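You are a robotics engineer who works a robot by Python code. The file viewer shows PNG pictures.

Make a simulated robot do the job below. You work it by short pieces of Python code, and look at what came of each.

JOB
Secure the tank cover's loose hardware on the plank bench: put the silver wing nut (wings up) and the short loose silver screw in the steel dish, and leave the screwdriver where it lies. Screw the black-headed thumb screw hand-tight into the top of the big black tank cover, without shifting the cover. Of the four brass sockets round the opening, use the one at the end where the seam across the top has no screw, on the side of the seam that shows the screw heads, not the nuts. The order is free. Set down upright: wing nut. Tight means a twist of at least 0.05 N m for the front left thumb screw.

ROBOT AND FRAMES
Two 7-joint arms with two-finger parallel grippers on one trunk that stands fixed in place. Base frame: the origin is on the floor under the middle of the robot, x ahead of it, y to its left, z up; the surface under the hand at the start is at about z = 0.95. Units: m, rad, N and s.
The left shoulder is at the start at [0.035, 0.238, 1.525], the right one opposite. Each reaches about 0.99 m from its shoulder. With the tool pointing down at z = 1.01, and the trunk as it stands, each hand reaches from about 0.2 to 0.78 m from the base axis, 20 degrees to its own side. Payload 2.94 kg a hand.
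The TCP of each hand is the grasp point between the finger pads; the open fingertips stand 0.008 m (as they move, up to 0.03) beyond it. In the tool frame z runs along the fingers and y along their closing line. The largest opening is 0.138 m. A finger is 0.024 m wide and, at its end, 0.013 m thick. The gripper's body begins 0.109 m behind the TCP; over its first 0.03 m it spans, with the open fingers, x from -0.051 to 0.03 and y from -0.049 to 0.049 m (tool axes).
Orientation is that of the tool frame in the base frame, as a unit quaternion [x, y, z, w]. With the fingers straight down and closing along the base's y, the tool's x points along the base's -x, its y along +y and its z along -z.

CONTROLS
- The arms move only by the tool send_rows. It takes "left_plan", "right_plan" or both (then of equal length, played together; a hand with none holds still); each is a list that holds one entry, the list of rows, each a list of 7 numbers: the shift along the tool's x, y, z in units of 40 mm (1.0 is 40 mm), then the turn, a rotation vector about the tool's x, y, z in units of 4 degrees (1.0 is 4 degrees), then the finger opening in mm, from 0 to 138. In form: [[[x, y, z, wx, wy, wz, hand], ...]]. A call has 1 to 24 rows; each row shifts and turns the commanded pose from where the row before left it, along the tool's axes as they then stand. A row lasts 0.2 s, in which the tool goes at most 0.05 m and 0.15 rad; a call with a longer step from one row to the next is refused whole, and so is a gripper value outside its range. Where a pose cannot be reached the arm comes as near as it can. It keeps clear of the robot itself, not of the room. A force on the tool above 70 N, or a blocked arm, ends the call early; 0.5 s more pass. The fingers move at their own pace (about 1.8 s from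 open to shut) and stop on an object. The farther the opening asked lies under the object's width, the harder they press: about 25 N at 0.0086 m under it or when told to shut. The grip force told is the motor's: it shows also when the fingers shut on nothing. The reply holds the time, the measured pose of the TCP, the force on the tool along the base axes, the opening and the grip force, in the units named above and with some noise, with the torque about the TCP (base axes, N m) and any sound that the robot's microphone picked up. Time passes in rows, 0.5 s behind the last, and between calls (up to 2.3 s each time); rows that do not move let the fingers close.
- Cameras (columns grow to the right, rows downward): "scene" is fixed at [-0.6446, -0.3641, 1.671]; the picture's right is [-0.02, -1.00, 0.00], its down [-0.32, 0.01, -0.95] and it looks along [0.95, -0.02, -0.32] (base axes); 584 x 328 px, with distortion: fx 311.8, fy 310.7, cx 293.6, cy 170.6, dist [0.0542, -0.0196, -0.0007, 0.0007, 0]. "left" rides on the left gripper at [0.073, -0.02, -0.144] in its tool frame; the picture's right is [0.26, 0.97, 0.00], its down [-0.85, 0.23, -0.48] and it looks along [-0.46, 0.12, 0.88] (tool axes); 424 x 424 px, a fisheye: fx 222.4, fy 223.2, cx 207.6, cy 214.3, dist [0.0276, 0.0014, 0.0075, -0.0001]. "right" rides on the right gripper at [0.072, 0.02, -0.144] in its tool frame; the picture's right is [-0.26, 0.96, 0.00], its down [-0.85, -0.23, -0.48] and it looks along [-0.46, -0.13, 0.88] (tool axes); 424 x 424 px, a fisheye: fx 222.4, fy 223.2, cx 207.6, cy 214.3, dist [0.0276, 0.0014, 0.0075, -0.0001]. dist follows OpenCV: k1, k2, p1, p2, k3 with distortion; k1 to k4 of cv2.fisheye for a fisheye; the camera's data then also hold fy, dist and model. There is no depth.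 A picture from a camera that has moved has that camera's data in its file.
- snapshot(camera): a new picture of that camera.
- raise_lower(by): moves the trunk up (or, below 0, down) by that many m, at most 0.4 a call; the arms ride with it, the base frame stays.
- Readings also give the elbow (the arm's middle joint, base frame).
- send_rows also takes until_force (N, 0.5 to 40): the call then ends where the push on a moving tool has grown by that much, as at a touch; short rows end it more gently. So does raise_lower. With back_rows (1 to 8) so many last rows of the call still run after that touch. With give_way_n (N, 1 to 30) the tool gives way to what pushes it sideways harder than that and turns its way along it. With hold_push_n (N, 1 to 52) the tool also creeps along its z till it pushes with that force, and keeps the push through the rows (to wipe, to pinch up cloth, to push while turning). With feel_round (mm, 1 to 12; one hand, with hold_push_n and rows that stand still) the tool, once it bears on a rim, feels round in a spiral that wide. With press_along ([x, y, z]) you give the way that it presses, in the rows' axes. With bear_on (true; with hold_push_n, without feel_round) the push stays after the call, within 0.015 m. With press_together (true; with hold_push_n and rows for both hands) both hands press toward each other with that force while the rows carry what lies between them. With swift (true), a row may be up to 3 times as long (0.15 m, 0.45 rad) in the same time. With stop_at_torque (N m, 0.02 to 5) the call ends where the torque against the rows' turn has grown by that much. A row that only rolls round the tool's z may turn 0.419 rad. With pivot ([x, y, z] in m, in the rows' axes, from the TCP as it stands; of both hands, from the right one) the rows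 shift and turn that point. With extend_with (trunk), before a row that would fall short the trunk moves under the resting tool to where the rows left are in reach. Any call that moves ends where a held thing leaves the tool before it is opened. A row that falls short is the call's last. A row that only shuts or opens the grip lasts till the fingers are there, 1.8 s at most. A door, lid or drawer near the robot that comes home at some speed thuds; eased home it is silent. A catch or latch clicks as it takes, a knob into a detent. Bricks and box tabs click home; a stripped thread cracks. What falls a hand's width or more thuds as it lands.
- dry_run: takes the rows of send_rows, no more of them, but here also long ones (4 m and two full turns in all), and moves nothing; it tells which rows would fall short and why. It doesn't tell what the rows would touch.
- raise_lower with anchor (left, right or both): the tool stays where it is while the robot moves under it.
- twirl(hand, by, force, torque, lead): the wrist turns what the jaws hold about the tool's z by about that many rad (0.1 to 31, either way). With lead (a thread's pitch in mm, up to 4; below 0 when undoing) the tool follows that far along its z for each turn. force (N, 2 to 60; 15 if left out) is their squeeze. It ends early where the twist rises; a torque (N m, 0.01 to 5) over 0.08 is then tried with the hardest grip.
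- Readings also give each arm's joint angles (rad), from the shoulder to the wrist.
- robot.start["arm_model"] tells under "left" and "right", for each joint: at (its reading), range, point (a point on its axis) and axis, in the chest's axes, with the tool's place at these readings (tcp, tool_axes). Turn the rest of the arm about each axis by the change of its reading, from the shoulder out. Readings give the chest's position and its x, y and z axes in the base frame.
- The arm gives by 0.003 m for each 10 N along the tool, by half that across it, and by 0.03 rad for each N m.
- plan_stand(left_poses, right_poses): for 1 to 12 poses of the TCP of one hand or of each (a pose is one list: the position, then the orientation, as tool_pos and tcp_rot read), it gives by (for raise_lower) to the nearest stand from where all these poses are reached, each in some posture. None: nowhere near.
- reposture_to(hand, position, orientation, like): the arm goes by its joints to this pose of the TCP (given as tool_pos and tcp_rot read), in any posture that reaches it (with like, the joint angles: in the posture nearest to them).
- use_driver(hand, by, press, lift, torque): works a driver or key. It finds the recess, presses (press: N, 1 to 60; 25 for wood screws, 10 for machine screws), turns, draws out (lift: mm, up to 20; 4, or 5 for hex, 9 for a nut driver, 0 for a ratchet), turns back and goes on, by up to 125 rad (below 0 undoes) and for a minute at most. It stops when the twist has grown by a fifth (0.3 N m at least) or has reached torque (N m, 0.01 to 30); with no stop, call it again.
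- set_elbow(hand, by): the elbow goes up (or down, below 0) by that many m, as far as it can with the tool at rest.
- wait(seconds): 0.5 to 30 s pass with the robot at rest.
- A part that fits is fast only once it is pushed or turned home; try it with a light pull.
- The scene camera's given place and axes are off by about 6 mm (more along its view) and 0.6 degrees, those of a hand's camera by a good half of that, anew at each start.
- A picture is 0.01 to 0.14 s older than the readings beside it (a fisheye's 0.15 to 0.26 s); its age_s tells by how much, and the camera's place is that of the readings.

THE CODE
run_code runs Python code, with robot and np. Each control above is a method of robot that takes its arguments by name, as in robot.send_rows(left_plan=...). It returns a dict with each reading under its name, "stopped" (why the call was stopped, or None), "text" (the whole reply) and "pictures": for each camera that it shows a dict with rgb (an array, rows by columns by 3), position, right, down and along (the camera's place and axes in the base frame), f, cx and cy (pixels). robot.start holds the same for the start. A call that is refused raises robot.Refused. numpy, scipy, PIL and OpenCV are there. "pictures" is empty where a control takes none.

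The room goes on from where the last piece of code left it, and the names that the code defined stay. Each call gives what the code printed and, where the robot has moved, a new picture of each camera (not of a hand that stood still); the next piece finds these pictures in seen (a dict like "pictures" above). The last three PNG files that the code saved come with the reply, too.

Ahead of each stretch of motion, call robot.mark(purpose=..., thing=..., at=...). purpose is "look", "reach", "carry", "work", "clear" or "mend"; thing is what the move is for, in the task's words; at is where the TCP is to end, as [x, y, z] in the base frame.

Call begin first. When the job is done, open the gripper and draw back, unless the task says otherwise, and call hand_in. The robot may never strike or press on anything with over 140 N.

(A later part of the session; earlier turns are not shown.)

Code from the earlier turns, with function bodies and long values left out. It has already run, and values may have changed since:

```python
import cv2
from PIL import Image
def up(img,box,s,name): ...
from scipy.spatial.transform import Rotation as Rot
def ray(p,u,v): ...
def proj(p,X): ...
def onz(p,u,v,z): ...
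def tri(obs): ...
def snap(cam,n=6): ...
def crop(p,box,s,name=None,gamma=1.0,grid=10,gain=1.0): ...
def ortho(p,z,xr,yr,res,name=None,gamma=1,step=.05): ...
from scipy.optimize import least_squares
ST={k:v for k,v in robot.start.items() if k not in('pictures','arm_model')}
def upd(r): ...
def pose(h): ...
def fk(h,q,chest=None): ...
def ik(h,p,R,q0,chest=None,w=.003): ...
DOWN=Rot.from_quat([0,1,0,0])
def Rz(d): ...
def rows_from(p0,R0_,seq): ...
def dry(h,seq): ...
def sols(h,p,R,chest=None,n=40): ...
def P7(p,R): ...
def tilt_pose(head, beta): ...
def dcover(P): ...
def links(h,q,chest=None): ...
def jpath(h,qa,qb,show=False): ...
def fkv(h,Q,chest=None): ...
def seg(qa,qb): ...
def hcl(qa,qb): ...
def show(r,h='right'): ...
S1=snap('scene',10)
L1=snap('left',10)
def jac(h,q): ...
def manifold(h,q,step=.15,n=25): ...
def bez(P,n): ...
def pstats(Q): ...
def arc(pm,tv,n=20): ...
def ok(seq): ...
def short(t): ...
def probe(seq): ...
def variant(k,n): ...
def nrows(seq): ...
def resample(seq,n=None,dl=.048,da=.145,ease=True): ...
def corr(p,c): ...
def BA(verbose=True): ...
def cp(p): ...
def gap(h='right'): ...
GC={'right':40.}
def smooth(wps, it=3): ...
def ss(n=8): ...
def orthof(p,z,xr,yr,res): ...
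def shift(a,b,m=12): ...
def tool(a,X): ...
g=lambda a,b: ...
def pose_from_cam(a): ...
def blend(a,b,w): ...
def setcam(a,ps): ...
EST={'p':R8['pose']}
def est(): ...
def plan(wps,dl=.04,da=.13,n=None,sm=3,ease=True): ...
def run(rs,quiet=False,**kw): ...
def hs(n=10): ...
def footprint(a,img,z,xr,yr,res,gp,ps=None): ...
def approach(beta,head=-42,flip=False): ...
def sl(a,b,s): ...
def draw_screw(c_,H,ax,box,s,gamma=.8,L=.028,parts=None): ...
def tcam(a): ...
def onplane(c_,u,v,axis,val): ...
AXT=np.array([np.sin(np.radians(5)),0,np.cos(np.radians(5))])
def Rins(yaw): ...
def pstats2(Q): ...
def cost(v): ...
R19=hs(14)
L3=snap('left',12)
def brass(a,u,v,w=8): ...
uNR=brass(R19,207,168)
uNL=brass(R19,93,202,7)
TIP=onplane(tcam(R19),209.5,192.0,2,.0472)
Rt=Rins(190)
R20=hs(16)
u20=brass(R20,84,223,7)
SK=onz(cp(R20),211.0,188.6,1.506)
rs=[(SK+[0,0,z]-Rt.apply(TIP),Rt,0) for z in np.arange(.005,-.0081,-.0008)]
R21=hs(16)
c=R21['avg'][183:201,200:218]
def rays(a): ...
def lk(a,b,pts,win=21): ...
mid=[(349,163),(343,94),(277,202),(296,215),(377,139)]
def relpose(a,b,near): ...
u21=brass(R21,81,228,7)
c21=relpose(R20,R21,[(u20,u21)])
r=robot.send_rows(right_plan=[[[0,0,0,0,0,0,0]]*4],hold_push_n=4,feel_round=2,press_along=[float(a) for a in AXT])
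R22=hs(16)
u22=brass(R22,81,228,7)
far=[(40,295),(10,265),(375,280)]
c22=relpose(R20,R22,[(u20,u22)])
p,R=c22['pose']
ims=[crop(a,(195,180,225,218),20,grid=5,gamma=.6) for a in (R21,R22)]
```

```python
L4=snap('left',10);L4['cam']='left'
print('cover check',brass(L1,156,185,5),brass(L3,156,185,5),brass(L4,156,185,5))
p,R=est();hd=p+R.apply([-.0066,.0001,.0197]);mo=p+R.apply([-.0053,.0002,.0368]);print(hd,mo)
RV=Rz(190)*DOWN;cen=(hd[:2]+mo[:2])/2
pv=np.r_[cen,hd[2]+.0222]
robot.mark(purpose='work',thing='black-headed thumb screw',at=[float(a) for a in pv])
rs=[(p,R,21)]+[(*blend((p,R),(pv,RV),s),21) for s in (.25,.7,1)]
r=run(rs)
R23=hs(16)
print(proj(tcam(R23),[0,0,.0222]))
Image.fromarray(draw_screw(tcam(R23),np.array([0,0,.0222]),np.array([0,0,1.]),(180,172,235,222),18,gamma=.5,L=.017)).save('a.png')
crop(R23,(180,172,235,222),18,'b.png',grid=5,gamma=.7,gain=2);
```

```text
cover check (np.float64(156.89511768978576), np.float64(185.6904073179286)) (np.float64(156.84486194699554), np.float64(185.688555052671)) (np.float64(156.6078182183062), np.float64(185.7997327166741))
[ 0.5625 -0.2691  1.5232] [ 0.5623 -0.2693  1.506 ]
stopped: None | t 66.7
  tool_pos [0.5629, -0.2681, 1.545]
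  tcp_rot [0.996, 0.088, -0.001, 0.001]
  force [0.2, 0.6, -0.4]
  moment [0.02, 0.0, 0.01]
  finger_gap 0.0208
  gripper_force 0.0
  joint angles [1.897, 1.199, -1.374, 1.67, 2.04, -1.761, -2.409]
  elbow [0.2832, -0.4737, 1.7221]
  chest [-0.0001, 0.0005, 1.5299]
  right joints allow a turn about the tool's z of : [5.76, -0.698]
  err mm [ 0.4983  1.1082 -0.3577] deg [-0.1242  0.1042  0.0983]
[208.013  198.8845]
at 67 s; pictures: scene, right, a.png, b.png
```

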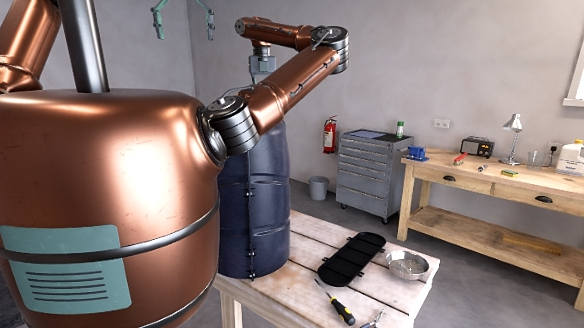

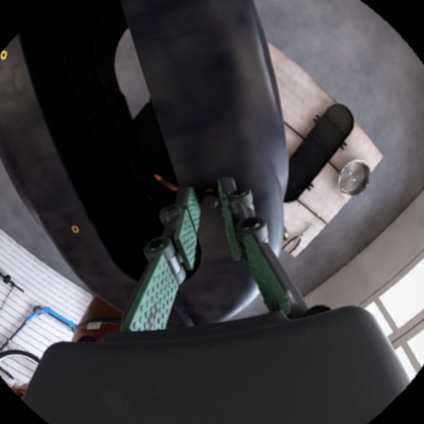

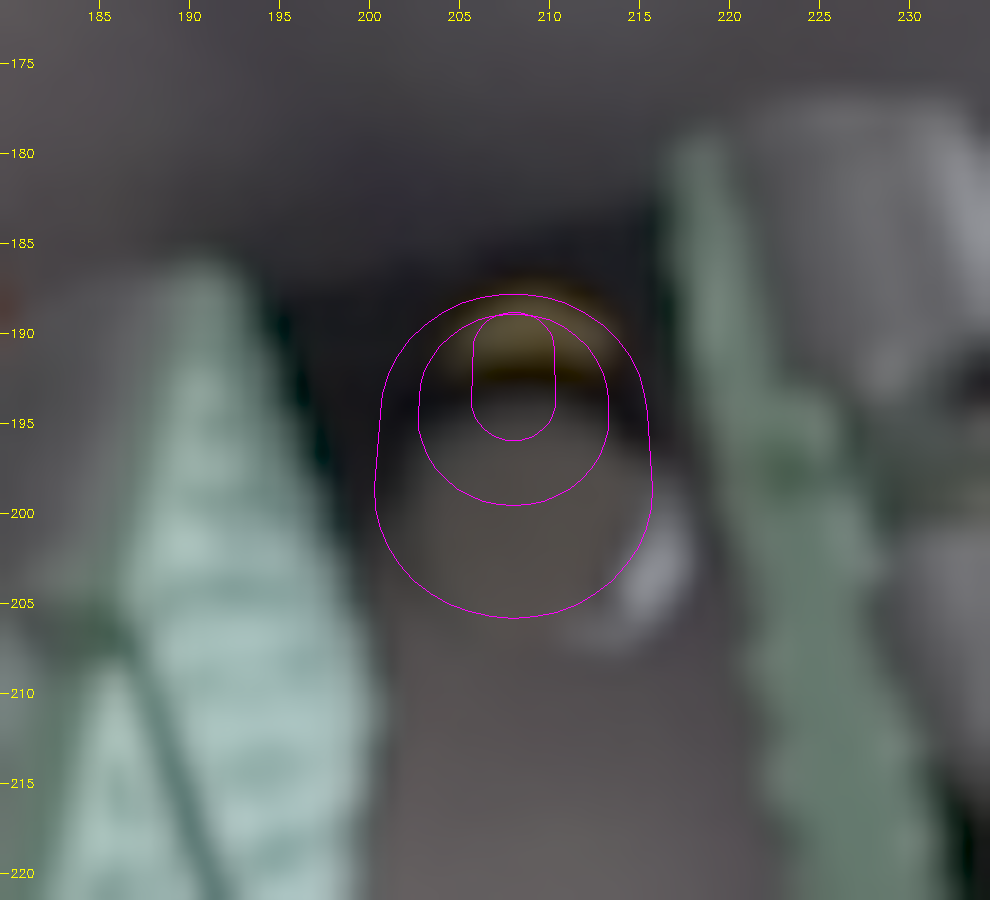

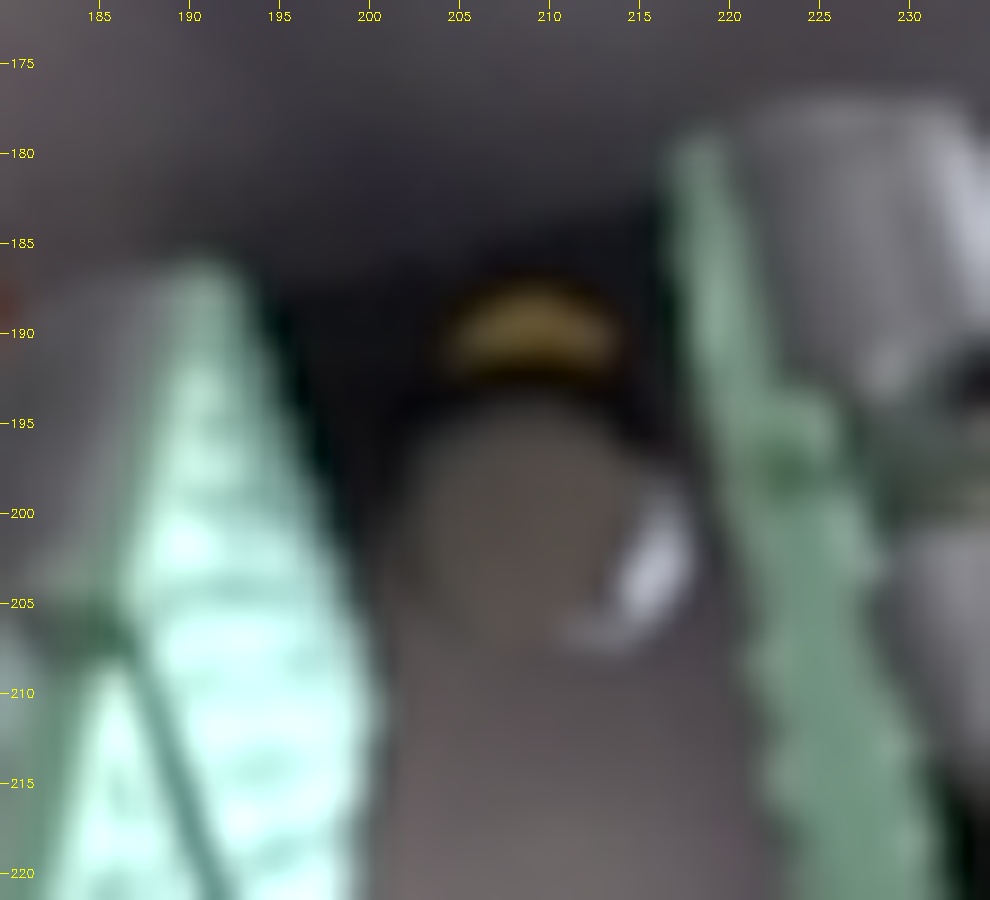

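```python
L5=snap('left',12);print('cover check',brass(L3,156,185,5),brass(L5,156,185,5))
tc=tcam(R23);p,R=est();zs=p[2]-1.506;print(zs)
print('ring',onplane(tc,209.2,192.6,2,zs),'head',onplane(tc,209.6,200.7,2,.0222))
u23=brass(R23,75,229,7);f23=brass(R23,6,54,6)
NL19=onz(cp(R19),*uNL,1.506);NR19=onz(cp(R19),*uNR,1.506)
print('from NL',tool(R23,onz(cp(R23),*u23,1.506)+NR19-NL19), tool(R23,onz(cp(R23),*u23,1.506)+SK-onz(cp(R20),*u20,1.506)))
for uv in [(192,185.8),(200,210.5),(216.7,179.3)]: print(onplane(tc,*uv,2,.029))
print(R23['avg'][184:212,199:221].mean(2).round().astype(int))
```

```text
cover check (np.float64(156.84486194699554), np.float64(185.688555052671)) (np.float64(156.61627495001807), np.float64(185.53302167599102))
0.03884693084396407
ring [-0.0016  0.0006  0.0388] head [-0.0019  0.0008  0.0222]
from NL [-0.0019  0.0001  0.0388] [-0.0015 -0.0014  0.0388]
[ 0.0119 -0.0105  0.029 ]
[-0.0118 -0.0104  0.029 ]
[0.0121 0.0106 0.029 ]
[[  9   9   9   8   9   9   9   9   8   8   7   7   6   6   5   5   4   5  17  34  45  42]
 [  8   8   8   8   8   8   7   6   6   5   5   4   4   4   4   4   4   6  20  36  47  46]
 [  8   7   6   5   6   6   6   4   3   3   3   4   3   4   4   4   4   6  19  37  50  49]
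 [  5   5   4   4   4   4   4   3   3   3   4   3   3   3   4   4   4   4  14  35  53  52]
 [  3   4   3   3   3   3   3   3   6  10  12  11   7   4   3   4   4   3   9  33  56  54]
 [  3   3   3   3   3   3   4   9  15  20  22  21  17  12   7   4   4   3   7  32  56  55]
 [  3   3   3   3   3   3   8  16  21  22  22  21  21  20  14   6   4   4   8  32  55  54]
 [  3   3   3   3   3   4   8  12  13  13  12  12  14  14  11   5   4   4   8  28  50  51]
 [  3   3   3   3   2   3   6   5   3   3   3   3   4   5   5   3   4   5   7  23  41  48]
 [  2   2   2   2   2   2   2   2   3   3   3   3   3   2   2   2   3   5   7  19  36  47]
 [  2   2   2   1   1   2   3   5   7   9   9   9   7   4   3   2   3   5   8  18  35  48]
 [  3   2   2   2   3   5   8  10  13  15  15  15  13  11   7   3   2   4   7  15  29  44]
 [  3   3   2   3   6  10  13  16  18  19  20  20  19  18  14   7   4   5   7  12  23  39]
 [  3   3   2   5  10  14  17  19  21  22  22  23  23  22  20  15  12  10  10  11  20  35]
 [  3   3   3   6  12  17  19  21  21  22  23  23  24  23  23  21  20  19  17  13  18  32]
 [  4   4   5   8  14  19  21  22  22  22  23  23  24  23  24  24  25  29  25  16  19  33]
 [  4   5   7  10  15  20  21  22  22  22  23  24  24  24  24  23  28  38  35  21  18  30]
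 [  6   7  10  13  16  21  22  22  22  23  23  24  24  24  23  23  35  52  47  25  15  25]
 [ 12   9  12  13  16  21  22  23  23  23  24  24  24  24  23  27  48  68  59  31  15  21]
 [ 20  12  14  14  16  20  23  23  24  24  24  25  25  24  24  37  66  79  64  32  16  19]
 [ 24  14  17  16  17  20  23  24  25  25  25  25  26  24  25  46  75  74  52  26  17  19]
 [ 33  18  18  19  19  21  23  25  25  25  26  26  27  27  28  44  66  58  35  21  19  19]
 [ 50  26  20  22  22  22  23  25  26  26  26  27  31  33  36  42  49  38  25  19  20  20]
 [ 67  35  21  24  25  24  24  25  26  26  25  27  31  35  38  39  34  25  21  21  20  21]
 [ 76  40  22  25  26  26  26  26  25  25  25  25  26  27  28  29  25  22  22  22  21  23]
 [ 87  49  25  25  27  27  27  27  26  26  25  25  25  25  24  24  24  24  23  23  22  23]
 [ 97  60  33  27  27  28  28  27  27  26  26  26  26  26  25  25  25  24  24  24  23  22]
 [104  67  38  28  28  28  28  28  27  27  27  27  27  26  26  26  26  25  24  24  23  22]]
at 67 s; pictures: none, as the robot has not moved
```

```python
p,R=est();p2=p+R.apply([-.0017,.0006,0])
robot.mark(purpose='work',thing='black-headed thumb screw',at=[float(p2[0]),float(p2[1]),float(p2[2]-.006)])
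r=run([(p2,R,21)],quiet=True);R24=hs(16)
r=robot.twirl(hand='right',by=19,force=15,torque=.10,lead=.75);show(r)
EST['p']=pose('right');EST['w']=.5;GC['right']=gap()
R25=hs(16);L6=snap('left',12);print('cover check',brass(L6,156,185,5))
ims=[draw_screw(tcam(a),np.array([0,0,.0222]),np.array([0,0,1.]),(188,177,228,217),15,gamma=.5,L=.017,parts=[(0,0.0001,.0063)]) for a in (R24,R25)]
Image.fromarray(np.hstack(ims)).save('a.png')
```

```text
err mm [-0.1934 -0.628  -2.0487] deg [0.027  0.0691 0.0583]
stopped: None | t 118.6
  tool_pos [0.5625, -0.2674, 1.541]
  tcp_rot [-0.009, 1.0, -0.003, -0.002]
  force [0.0, -0.2, 0.3]
  moment [-0.02, 0.01, 0.03]
  finger_gap 0.0192
  gripper_force 0.0
  joint angles [1.6, 1.126, -0.934, 1.686, 1.883, -1.983, 0.986]
  elbow [0.3138, -0.4808, 1.6538]
  chest [-0.0002, 0.0006, 1.53]
  fingers rolled : 19.007
  strokes : 9
cover check (np.float64(156.8007436639742), np.float64(185.77190393510799))
at 119 s; pictures: scene, right, a.png
```

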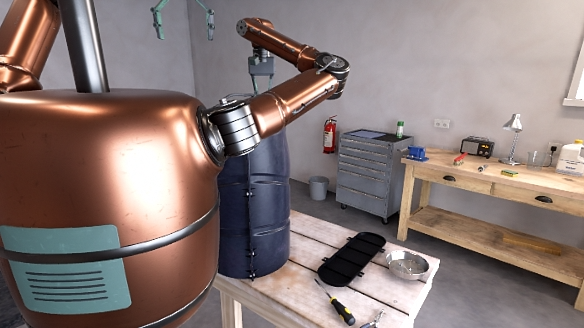

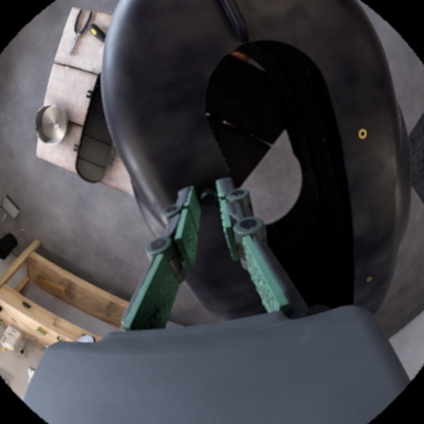

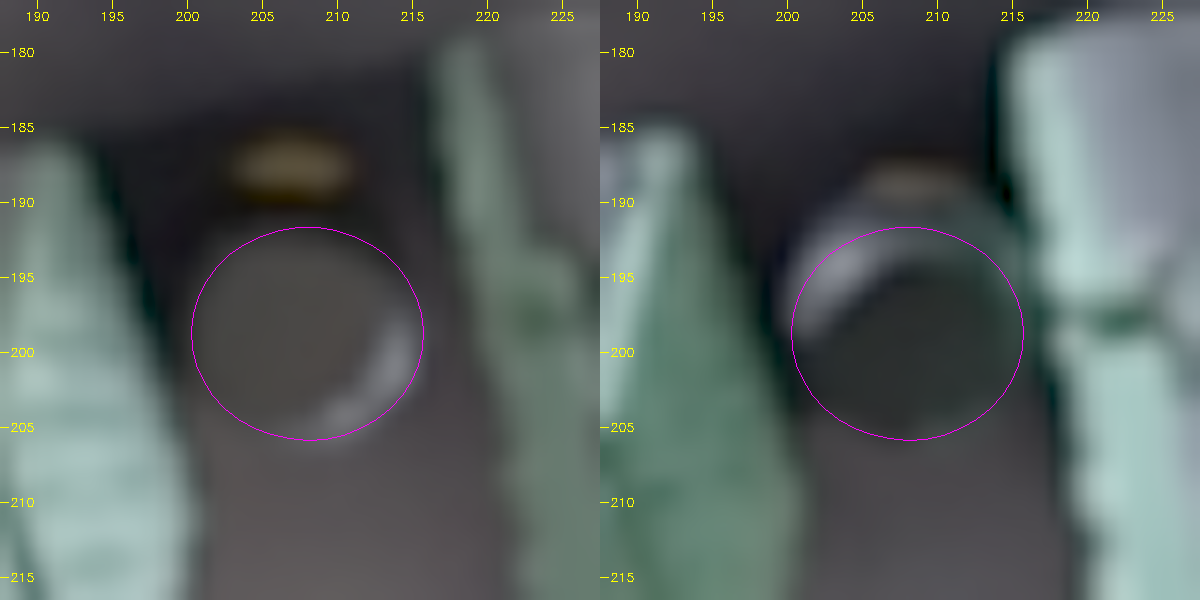

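```python
p,R=est()
robot.mark(purpose='work',thing='black-headed thumb screw',at=[float(p[0]),float(p[1]),float(p[2]-.0035)])
r=robot.twirl(hand='right',by=31,force=15,torque=.10,lead=.7);show(r)
EST['p']=pose('right');EST['w']=.5;GC['right']=gap()
R26=hs(16);L7=snap('left',12);print('cover check',brass(L7,156,185,5),est()[0])
ims=[draw_screw(tcam(a),np.array([0,0,.0222]),np.array([0,0,1.]),(188,177,228,217),15,gamma=.5,L=.017,parts=[(0,0.0001,.0063)]) for a in (R25,R26)]
Image.fromarray(np.hstack(ims)).save('a.png')
```

```text
stopped: the twist at the wrist rose to the torque asked for | t 140.5
  tool_pos [0.5628, -0.2703, 1.5385]
  tcp_rot [-0.3, 0.954, -0.001, -0.002]
  force [0.8, 0.3, 0.4]
  moment [0.01, 0.0, 0.0]
  finger_gap 0.0184
  gripper_force 0.2
  joint angles [1.569, 1.114, -0.888, 1.686, 1.866, -2.004, 0.403]
  elbow [0.317, -0.4817, 1.6457]
  chest [-0.0002, 0.0006, 1.53]
  fingers rolled : 5.445
  strokes : 5
cover check (np.float64(156.7751620615473), np.float64(185.6155896322815)) [ 0.5624 -0.2698  1.5389]
at 141 s; pictures: scene, right, a.png
```

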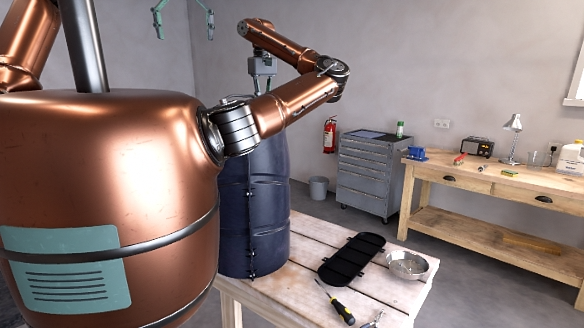

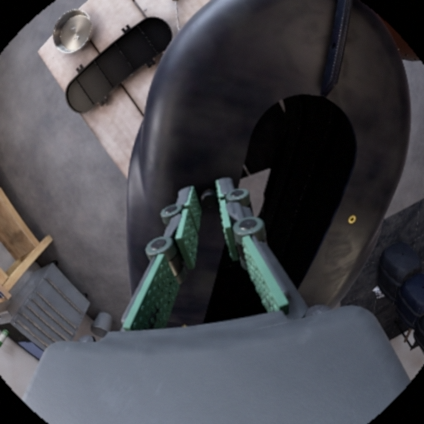

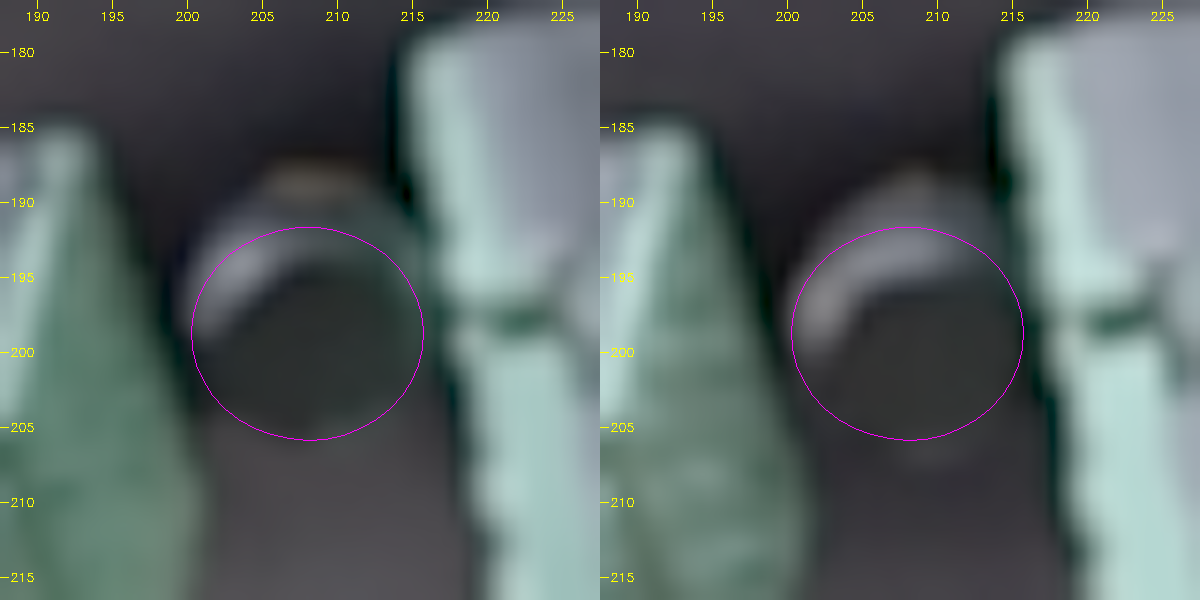

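```python
p,R=est()
robot.mark(purpose='work',thing='black-headed thumb screw',at=[float(a) for a in p])
g0=gap()
rows=[[0,0,0,0,0,-3,g0]]*4+[[0,0,0,0,0,0,6]]*5
r=robot.send_rows(right_plan=[rows]);show(r)
r=robot.send_rows(right_plan=[[[0,0,0,0,0,.15,6]]*24],stop_at_torque=.08);show(r)
r=robot.wait(seconds=.6);show(r)
EST['p']=pose('right');EST['w']=.5;GC['right']=6
R27=hs(16);crop(R27,(188,177,228,217),20,'a.png',gamma=.5,grid=5);
```

```text
stopped: None | t 143.2
  tool_pos [0.5626, -0.2702, 1.5386]
  tcp_rot [-0.664, 0.748, 0.001, -0.005]
  force [0.3, 0.3, -0.6]
  moment [0.0, -0.01, -0.03]
  finger_gap 0.0131
  gripper_force 16.6
  joint angles [1.787, 1.187, -1.225, 1.682, 1.986, -1.831, -0.504]
  elbow [0.2917, -0.4806, 1.7011]
  chest [-0.0001, 0.0005, 1.5301]
  right joints allow a turn about the tool's z of : [3.665, -2.443]
stopped: stopped in row 11 (right hand): the torque grew by the amount asked; the commanded pose is now the measured one | t 146.1
  tool_pos [0.5627, -0.27, 1.5386]
  tcp_rot [-0.629, 0.778, 0.002, -0.006]
  force [-1.2, -1.6, 0.0]
  moment [-0.04, 0.04, 0.01]
  finger_gap 0.0131
  gripper_force 16.7
  joint angles [1.791, 1.183, -1.23, 1.677, 1.988, -1.831, -0.415]
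  elbow [0.2937, -0.4805, 1.6999]
  chest [-0.0002, 0.0002, 1.5301]
  right joints allow a turn about the tool's z of : [3.491, -2.618]
  stopped in row 11 (right hand) : the torque grew by the amount asked; the commanded pose is now the measured one
stopped: None | t 146.7
  tool_pos [0.5627, -0.27, 1.5386]
  tcp_rot [-0.629, 0.778, 0.001, -0.006]
  force [0.1, -1.2, 1.2]
  moment [-0.05, -0.02, 0.01]
  finger_gap 0.0131
  gripper_force 16.6
  joint angles [1.791, 1.183, -1.23, 1.679, 1.988, -1.831, -0.415]
  elbow [0.2937, -0.4805, 1.6999]
  chest [-0.0005, -0.0014, 1.5297]
at 147 s; pictures: scene, right, a.png
```

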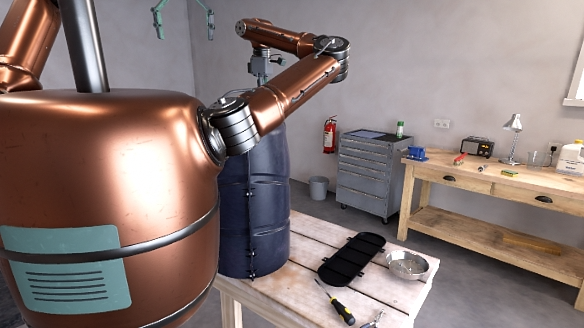

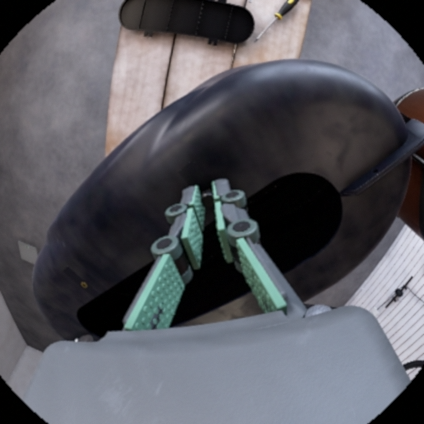

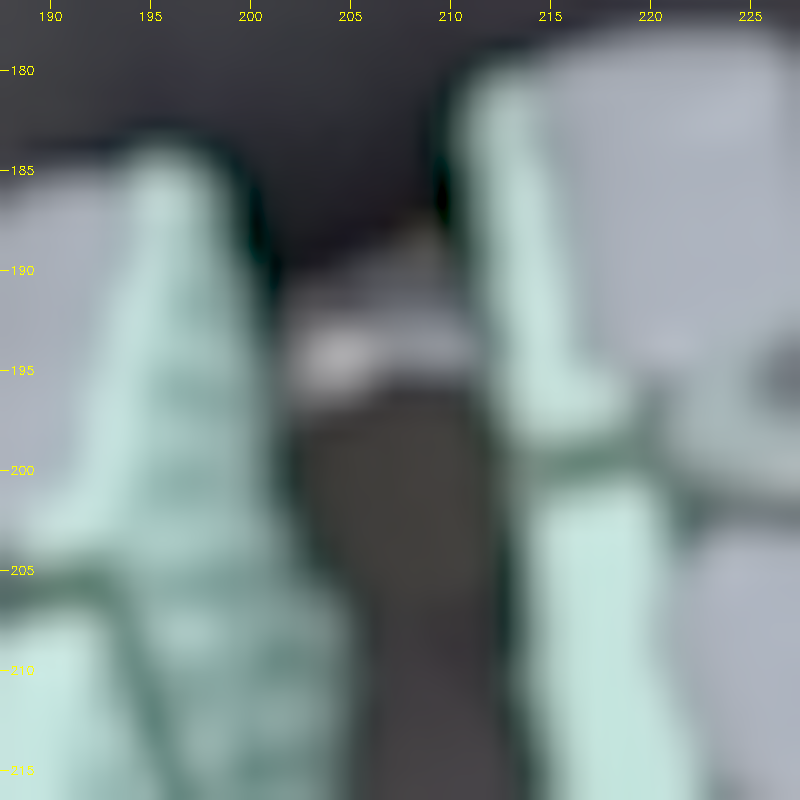

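```python
p,R=est()
robot.mark(purpose='work',thing='black-headed thumb screw',at=[float(a) for a in p])
r=robot.send_rows(right_plan=[[[0,0,0,0,0,.15,6]]*5+[[0,0,0,0,0,0,6]]*3],stop_at_torque=.13);show(r)
print([l for l in r['text'].split('\n') if not l.startswith('left')])
```

```text
stopped: None | t 149.2
  tool_pos [0.5627, -0.2698, 1.5386]
  tcp_rot [-0.611, 0.792, 0.002, -0.006]
  force [-1.6, -1.5, -0.4]
  moment [-0.05, 0.07, 0.06]
  finger_gap 0.0131
  gripper_force 16.5
  joint angles [1.794, 1.183, -1.234, 1.677, 1.99, -1.831, -0.37]
  elbow [0.2933, -0.4777, 1.6996]
  chest [-0.0004, -0.0014, 1.5297]
  right joints allow a turn about the tool's z of : [3.491, -2.618]
['time_s: 149.2', 'right_tool_pos: [0.5627, -0.2698, 1.5386]', 'right_tcp_rot: [-0.611, 0.792, 0.002, -0.006]', 'right_force: [-1.6, -1.5, -0.4]', 'right_mean force: [-1.24, -0.81, 0.09]', 'right_moment: [-0.05, 0.07, 0.06]', 'right_finger_gap: 0.0131', 'right_gripper_force: 16.5', 'right_joint angles: [1.794, 1.183, -1.234, 1.677, 1.99, -1.831, -0.37]', 'right_elbow: [0.2933, -0.4777, 1.6996]', "right joints allow a turn about the tool's z of: [3.491, -2.618]", 'trunk travel left (down, up): [-0.701, 0.033]', 'chest position: [-0.0004, -0.0014, 1.5297]', 'chest axes: [[1.0, -0.0001, -0.0005], [0.0001, 1.0, 0.0005], [0.0005, -0.0005, 1.0]]']
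at 149 s; pictures: scene
```

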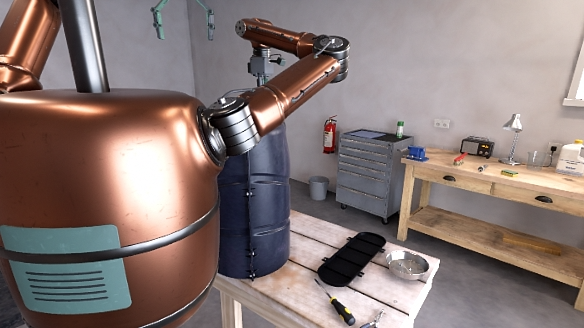

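```python
M=[]
for i in range(3):
    r=upd(robot.wait(seconds=.5));M.append(r['right_moment'])
print(M,np.mean(M,0),r['time_s'])
```

```text
[[0.01, 0.02, 0.08], [-0.06, 0.05, 0.06], [-0.05, 0.03, 0.05]] [-0.0333  0.0333  0.0633] 150.7
at 151 s; pictures: scene
```

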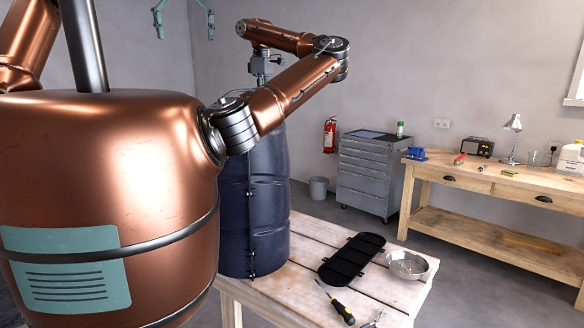

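```python
r=robot.send_rows(right_plan=[[[0,0,0,0,0,.16,6]]*4],stop_at_torque=.1);show(r)
M=[r['right_moment']]
for i in range(2):
    r=upd(robot.wait(seconds=.5));M.append(r['right_moment'])
print(M,np.mean(M,0))
```

```text
stopped: None | t 151.8
  tool_pos [0.5619, -0.2678, 1.5385]
  tcp_rot [-0.593, 0.805, 0.001, -0.007]
  force [0.8, -1.2, 0.1]
  moment [-0.03, -0.05, 0.07]
  finger_gap 0.0131
  gripper_force 16.0
  joint angles [1.796, 1.183, -1.237, 1.677, 1.993, -1.831, -0.326]
  elbow [0.295, -0.4788, 1.7018]
  chest [0.0006, -0.0016, 1.5294]
  right joints allow a turn about the tool's z of : [3.491, -2.618]
[[-0.03, -0.05, 0.07], [-0.01, -0.02, 0.04], [0.01, -0.03, 0.06]] [-0.01   -0.0333  0.0567]
at 153 s; pictures: scene
```

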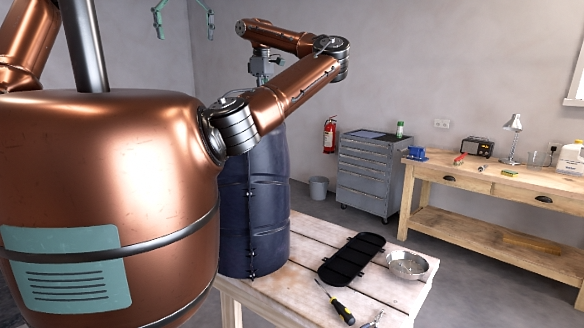

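```python
r=robot.send_rows(right_plan=[[[0,0,0,0,0,0,0]]+[[0,0,0,0,0,.25,0]]*12],stop_at_torque=.09);show(r);GC['right']=0
M=[r['right_moment']]
for i in range(3):
    r=upd(robot.wait(seconds=.5));M.append(r['right_moment'])
print(M,np.mean(M,0))
```

```text
stopped: None | t 155.9
  tool_pos [0.5619, -0.268, 1.5384]
  tcp_rot [-0.505, 0.863, 0.0, -0.008]
  force [-0.6, 1.2, -0.3]
  moment [0.04, 0.07, -0.01]
  finger_gap 0.0123
  gripper_force 14.8
  joint angles [1.806, 1.183, -1.255, 1.672, 1.997, -1.826, -0.122]
  elbow [0.2906, -0.4795, 1.7053]
  chest [0.0001, 0.0002, 1.5298]
  right joints allow a turn about the tool's z of : [3.316, -2.967]
[[0.04, 0.07, -0.01], [0.06, 0.06, -0.01], [0.05, 0.02, 0.0], [0.04, 0.09, -0.02]] [ 0.0475  0.06   -0.01  ]
at 157 s; pictures: scene, right
```

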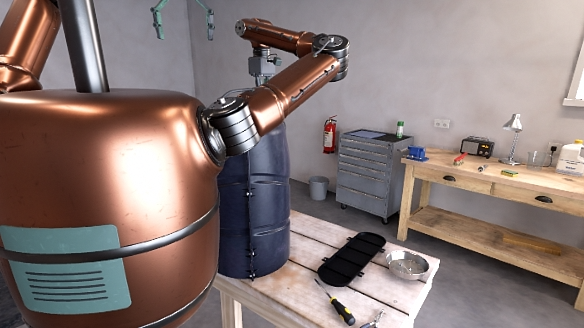

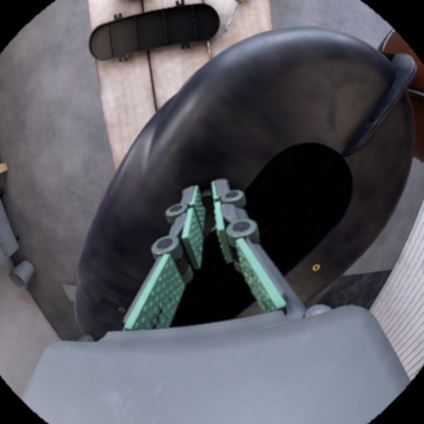

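```python
print([k for k in ST if not k.startswith('stopped')])
r=robot.send_rows(right_plan=[[[0,0,0,0,0,.15,0]]*20],stop_at_torque=.11);show(r)
print([l for l in r['text'].split('\n') if not l.startswith(('left','right_'))])
```

```text
['text', 'time_s', 'left_tool_pos', 'left_tcp_rot', 'left_force', 'left_moment', 'left_finger_gap', 'left_gripper_force', 'left_joint angles', 'left_elbow', 'right_tool_pos', 'right_tcp_rot', 'right_force', 'right_moment', 'right_finger_gap', 'right_gripper_force', 'right_joint angles', 'right_elbow', 'trunk travel left (down, up)', 'chest position', 'chest axes', "right joints allow a turn about the tool's z of", 'left_mean force', 'right_mean force', 'the right tool went since the first touch', 'fingers rolled', 'strokes']
stopped: stopped in row 13 (right hand): the torque grew by the amount asked; the commanded pose is now the measured one | t 161.3
  tool_pos [0.5619, -0.2681, 1.5384]
  tcp_rot [-0.454, 0.891, 0.001, -0.008]
  force [-1.2, 0.9, 0.8]
  moment [-0.04, 0.02, 0.07]
  finger_gap 0.0118
  gripper_force 25.2
  joint angles [1.81, 1.187, -1.26, 1.67, 2.002, -1.82, -0.01]
  elbow [0.2892, -0.4784, 1.7035]
  chest [-0.0001, 0.0002, 1.5298]
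  right joints allow a turn about the tool's z of : [3.142, -2.967]
  stopped in row 13 (right hand) : the torque grew by the amount asked; the commanded pose is now the measured one
['time_s: 161.3', "right joints allow a turn about the tool's z of: [3.142, -2.967]", 'trunk travel left (down, up): [-0.701, 0.033]', 'chest position: [-0.0001, 0.0002, 1.5298]', 'chest axes: [[1.0, 0.0, -0.0004], [0.0, 1.0, 0.0001], [0.0004, -0.0001, 1.0]]', 'stopped in row 13 (right hand): the torque grew by the amount asked; the commanded pose is now the measured one']
at 161 s; pictures: scene, right
```

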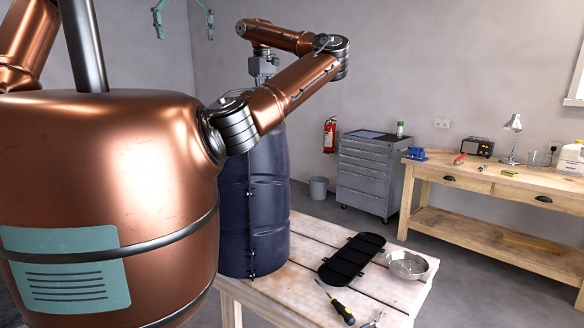

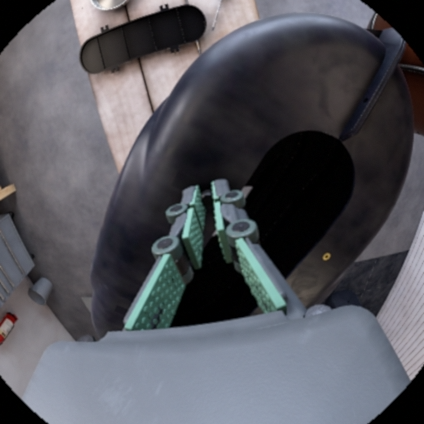

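```python
EST['p']=pose('right');p,R=est();pf=np.array([.555,-.35,1.63])
GC['right']=24
rs=[(p,R,24)]+plan([(p+[0,0,.05],R,40),(pf,R,80)],dl=.025)
print(dry('right',rs)['text'])
robot.mark(purpose='clear',thing='black-headed thumb screw',at=pf.tolist())
r=run(rs);print([l for l in r['text'].split('\n') if not l.startswith(('left','right_'))])
R28=hs(16);S9=ss(16);L8=snap('left',12)
print('cover check',brass(L1,156,185,5),brass(L8,156,185,5))
u=proj(cp(R28),[.5625,-.2685,1.511]);print(u);crop(R28,(u[0]-25,u[1]-25,u[0]+25,u[1]+25),18,'a.png',gamma=.55,grid=5)
Image.fromarray(np.vstack([crop(a,(215,225,445,328),5,grid=0) for a in (S1,S9)])).save('b.png')
u=proj(cp(R26),[.3666,-.8068,.965]);print(u);crop(R26,(u[0]-25,u[1]-25,u[0]+25,u[1]+25),18,'c.png',grid=5);
```

```text
every row is in reach
stopped: None | t 163.8
  tool_pos [0.5551, -0.3504, 1.6315]
  tcp_rot [-0.456, 0.89, 0.004, -0.009]
  force [-0.7, -0.4, 0.5]
  moment [-0.02, 0.01, 0.02]
  finger_gap 0.08
  gripper_force 0.2
  joint angles [2.072, 1.257, -1.492, 1.443, 2.101, -1.923, -0.265]
  elbow [0.255, -0.4784, 1.7571]
  chest [0.0004, 0.0009, 1.5301]
  right joints allow a turn about the tool's z of : [3.665, -2.793]
  err mm [ 0.1 -0.4  1.5] deg [0.2562 0.2588 0.2536]
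['time_s: 163.8', "right joints allow a turn about the tool's z of: [3.665, -2.793]", 'trunk travel left (down, up): [-0.701, 0.033]', 'chest position: [0.0004, 0.0009, 1.5301]', 'chest axes: [[1.0, 0.0, -0.0005], [0.0, 1.0, 0.0], [0.0005, 0.0, 1.0]]']
cover check (np.float64(156.89511768978576), np.float64(185.6904073179286)) (np.float64(156.90693108492212), np.float64(185.8204846180471))
[251.4366 209.8071]
[74.5612 32.3439]
at 164 s; pictures: scene, right, a.png, b.png, c.png
```

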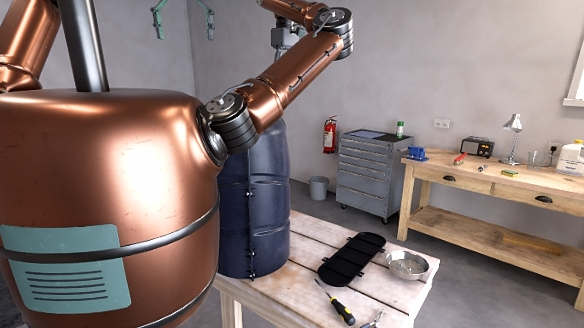

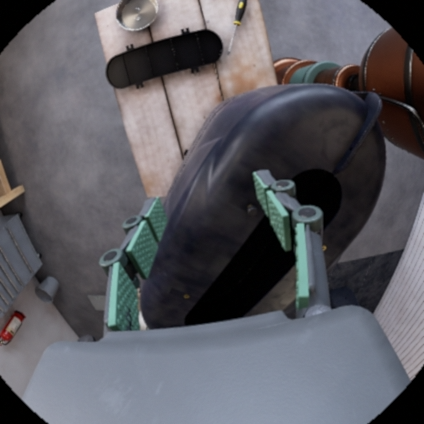

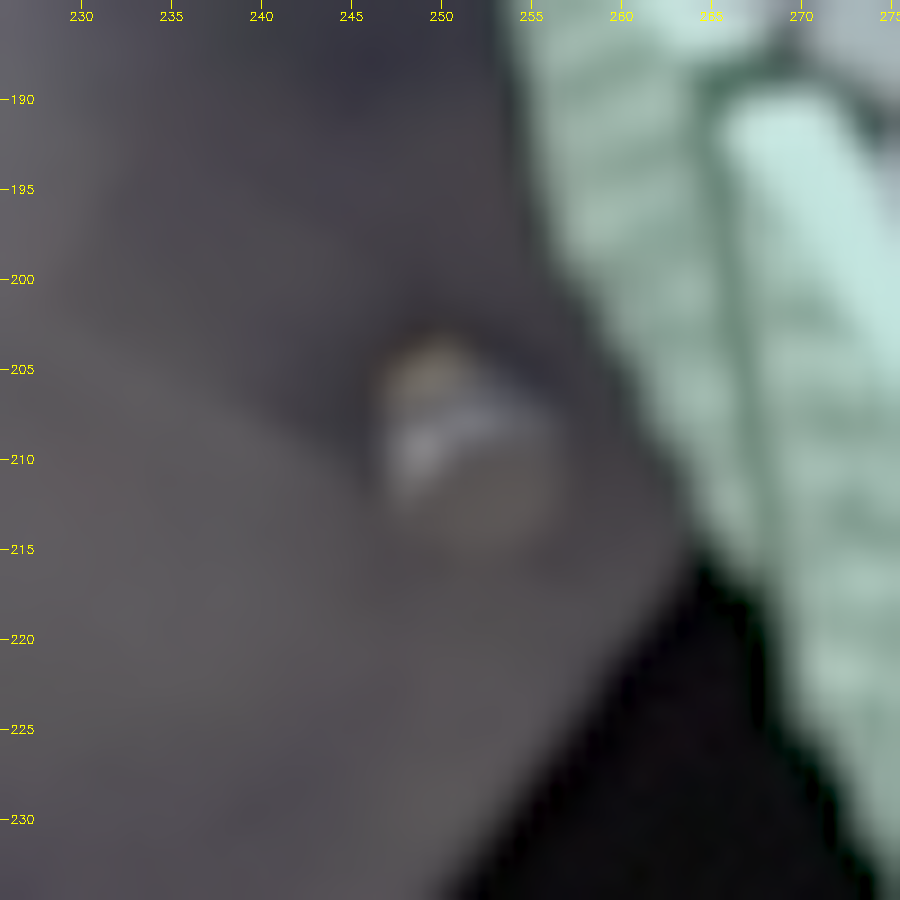

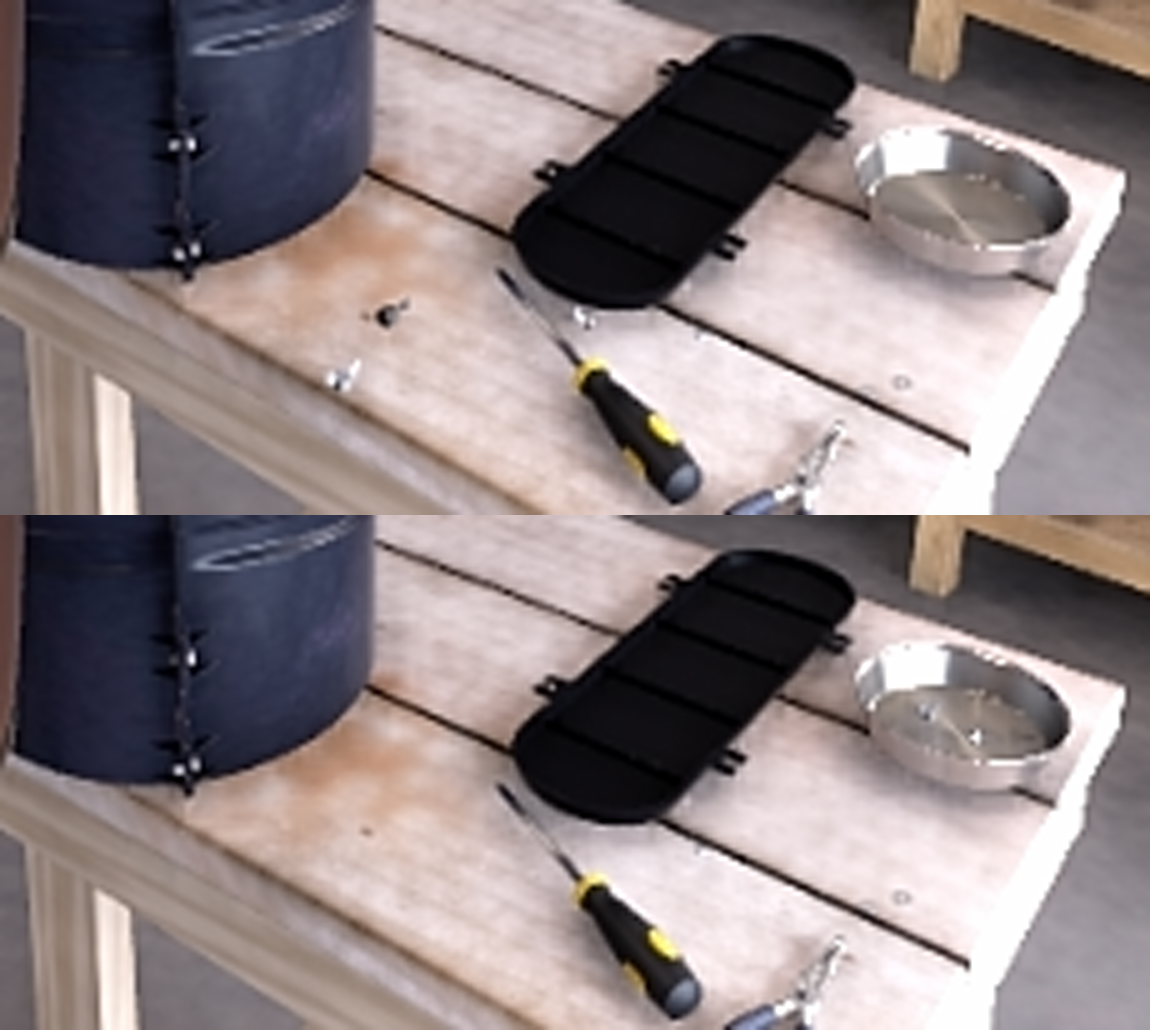

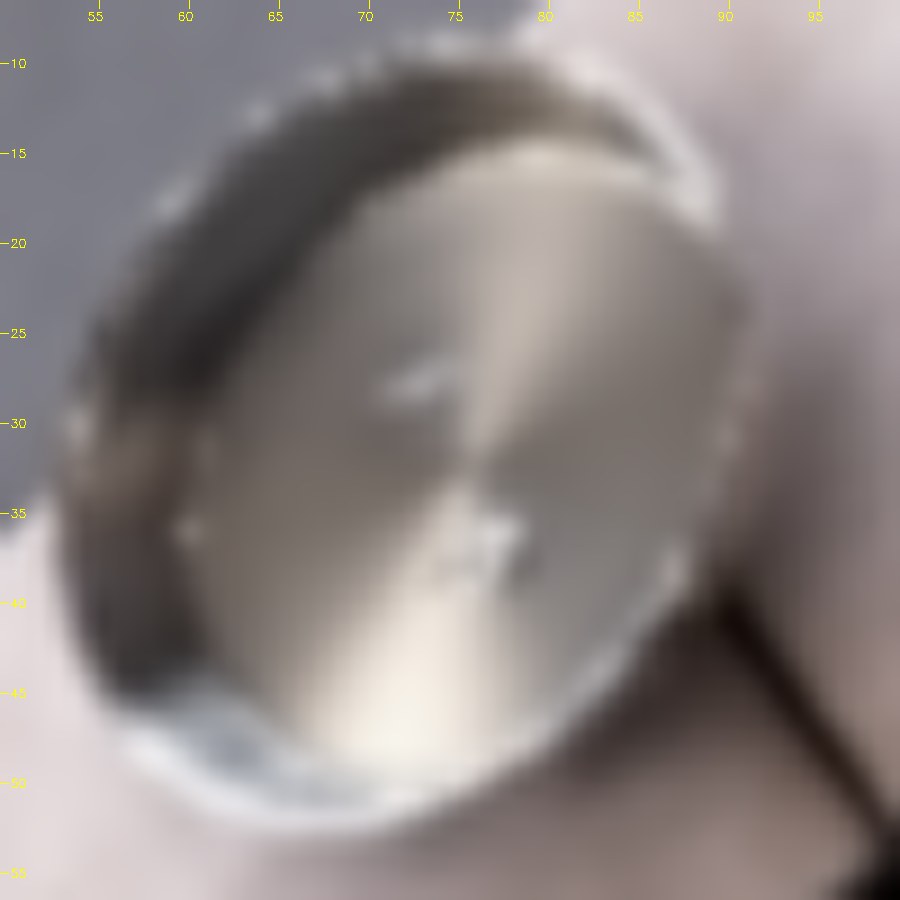

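Request:
hand_in()

```text
Handed in.
```

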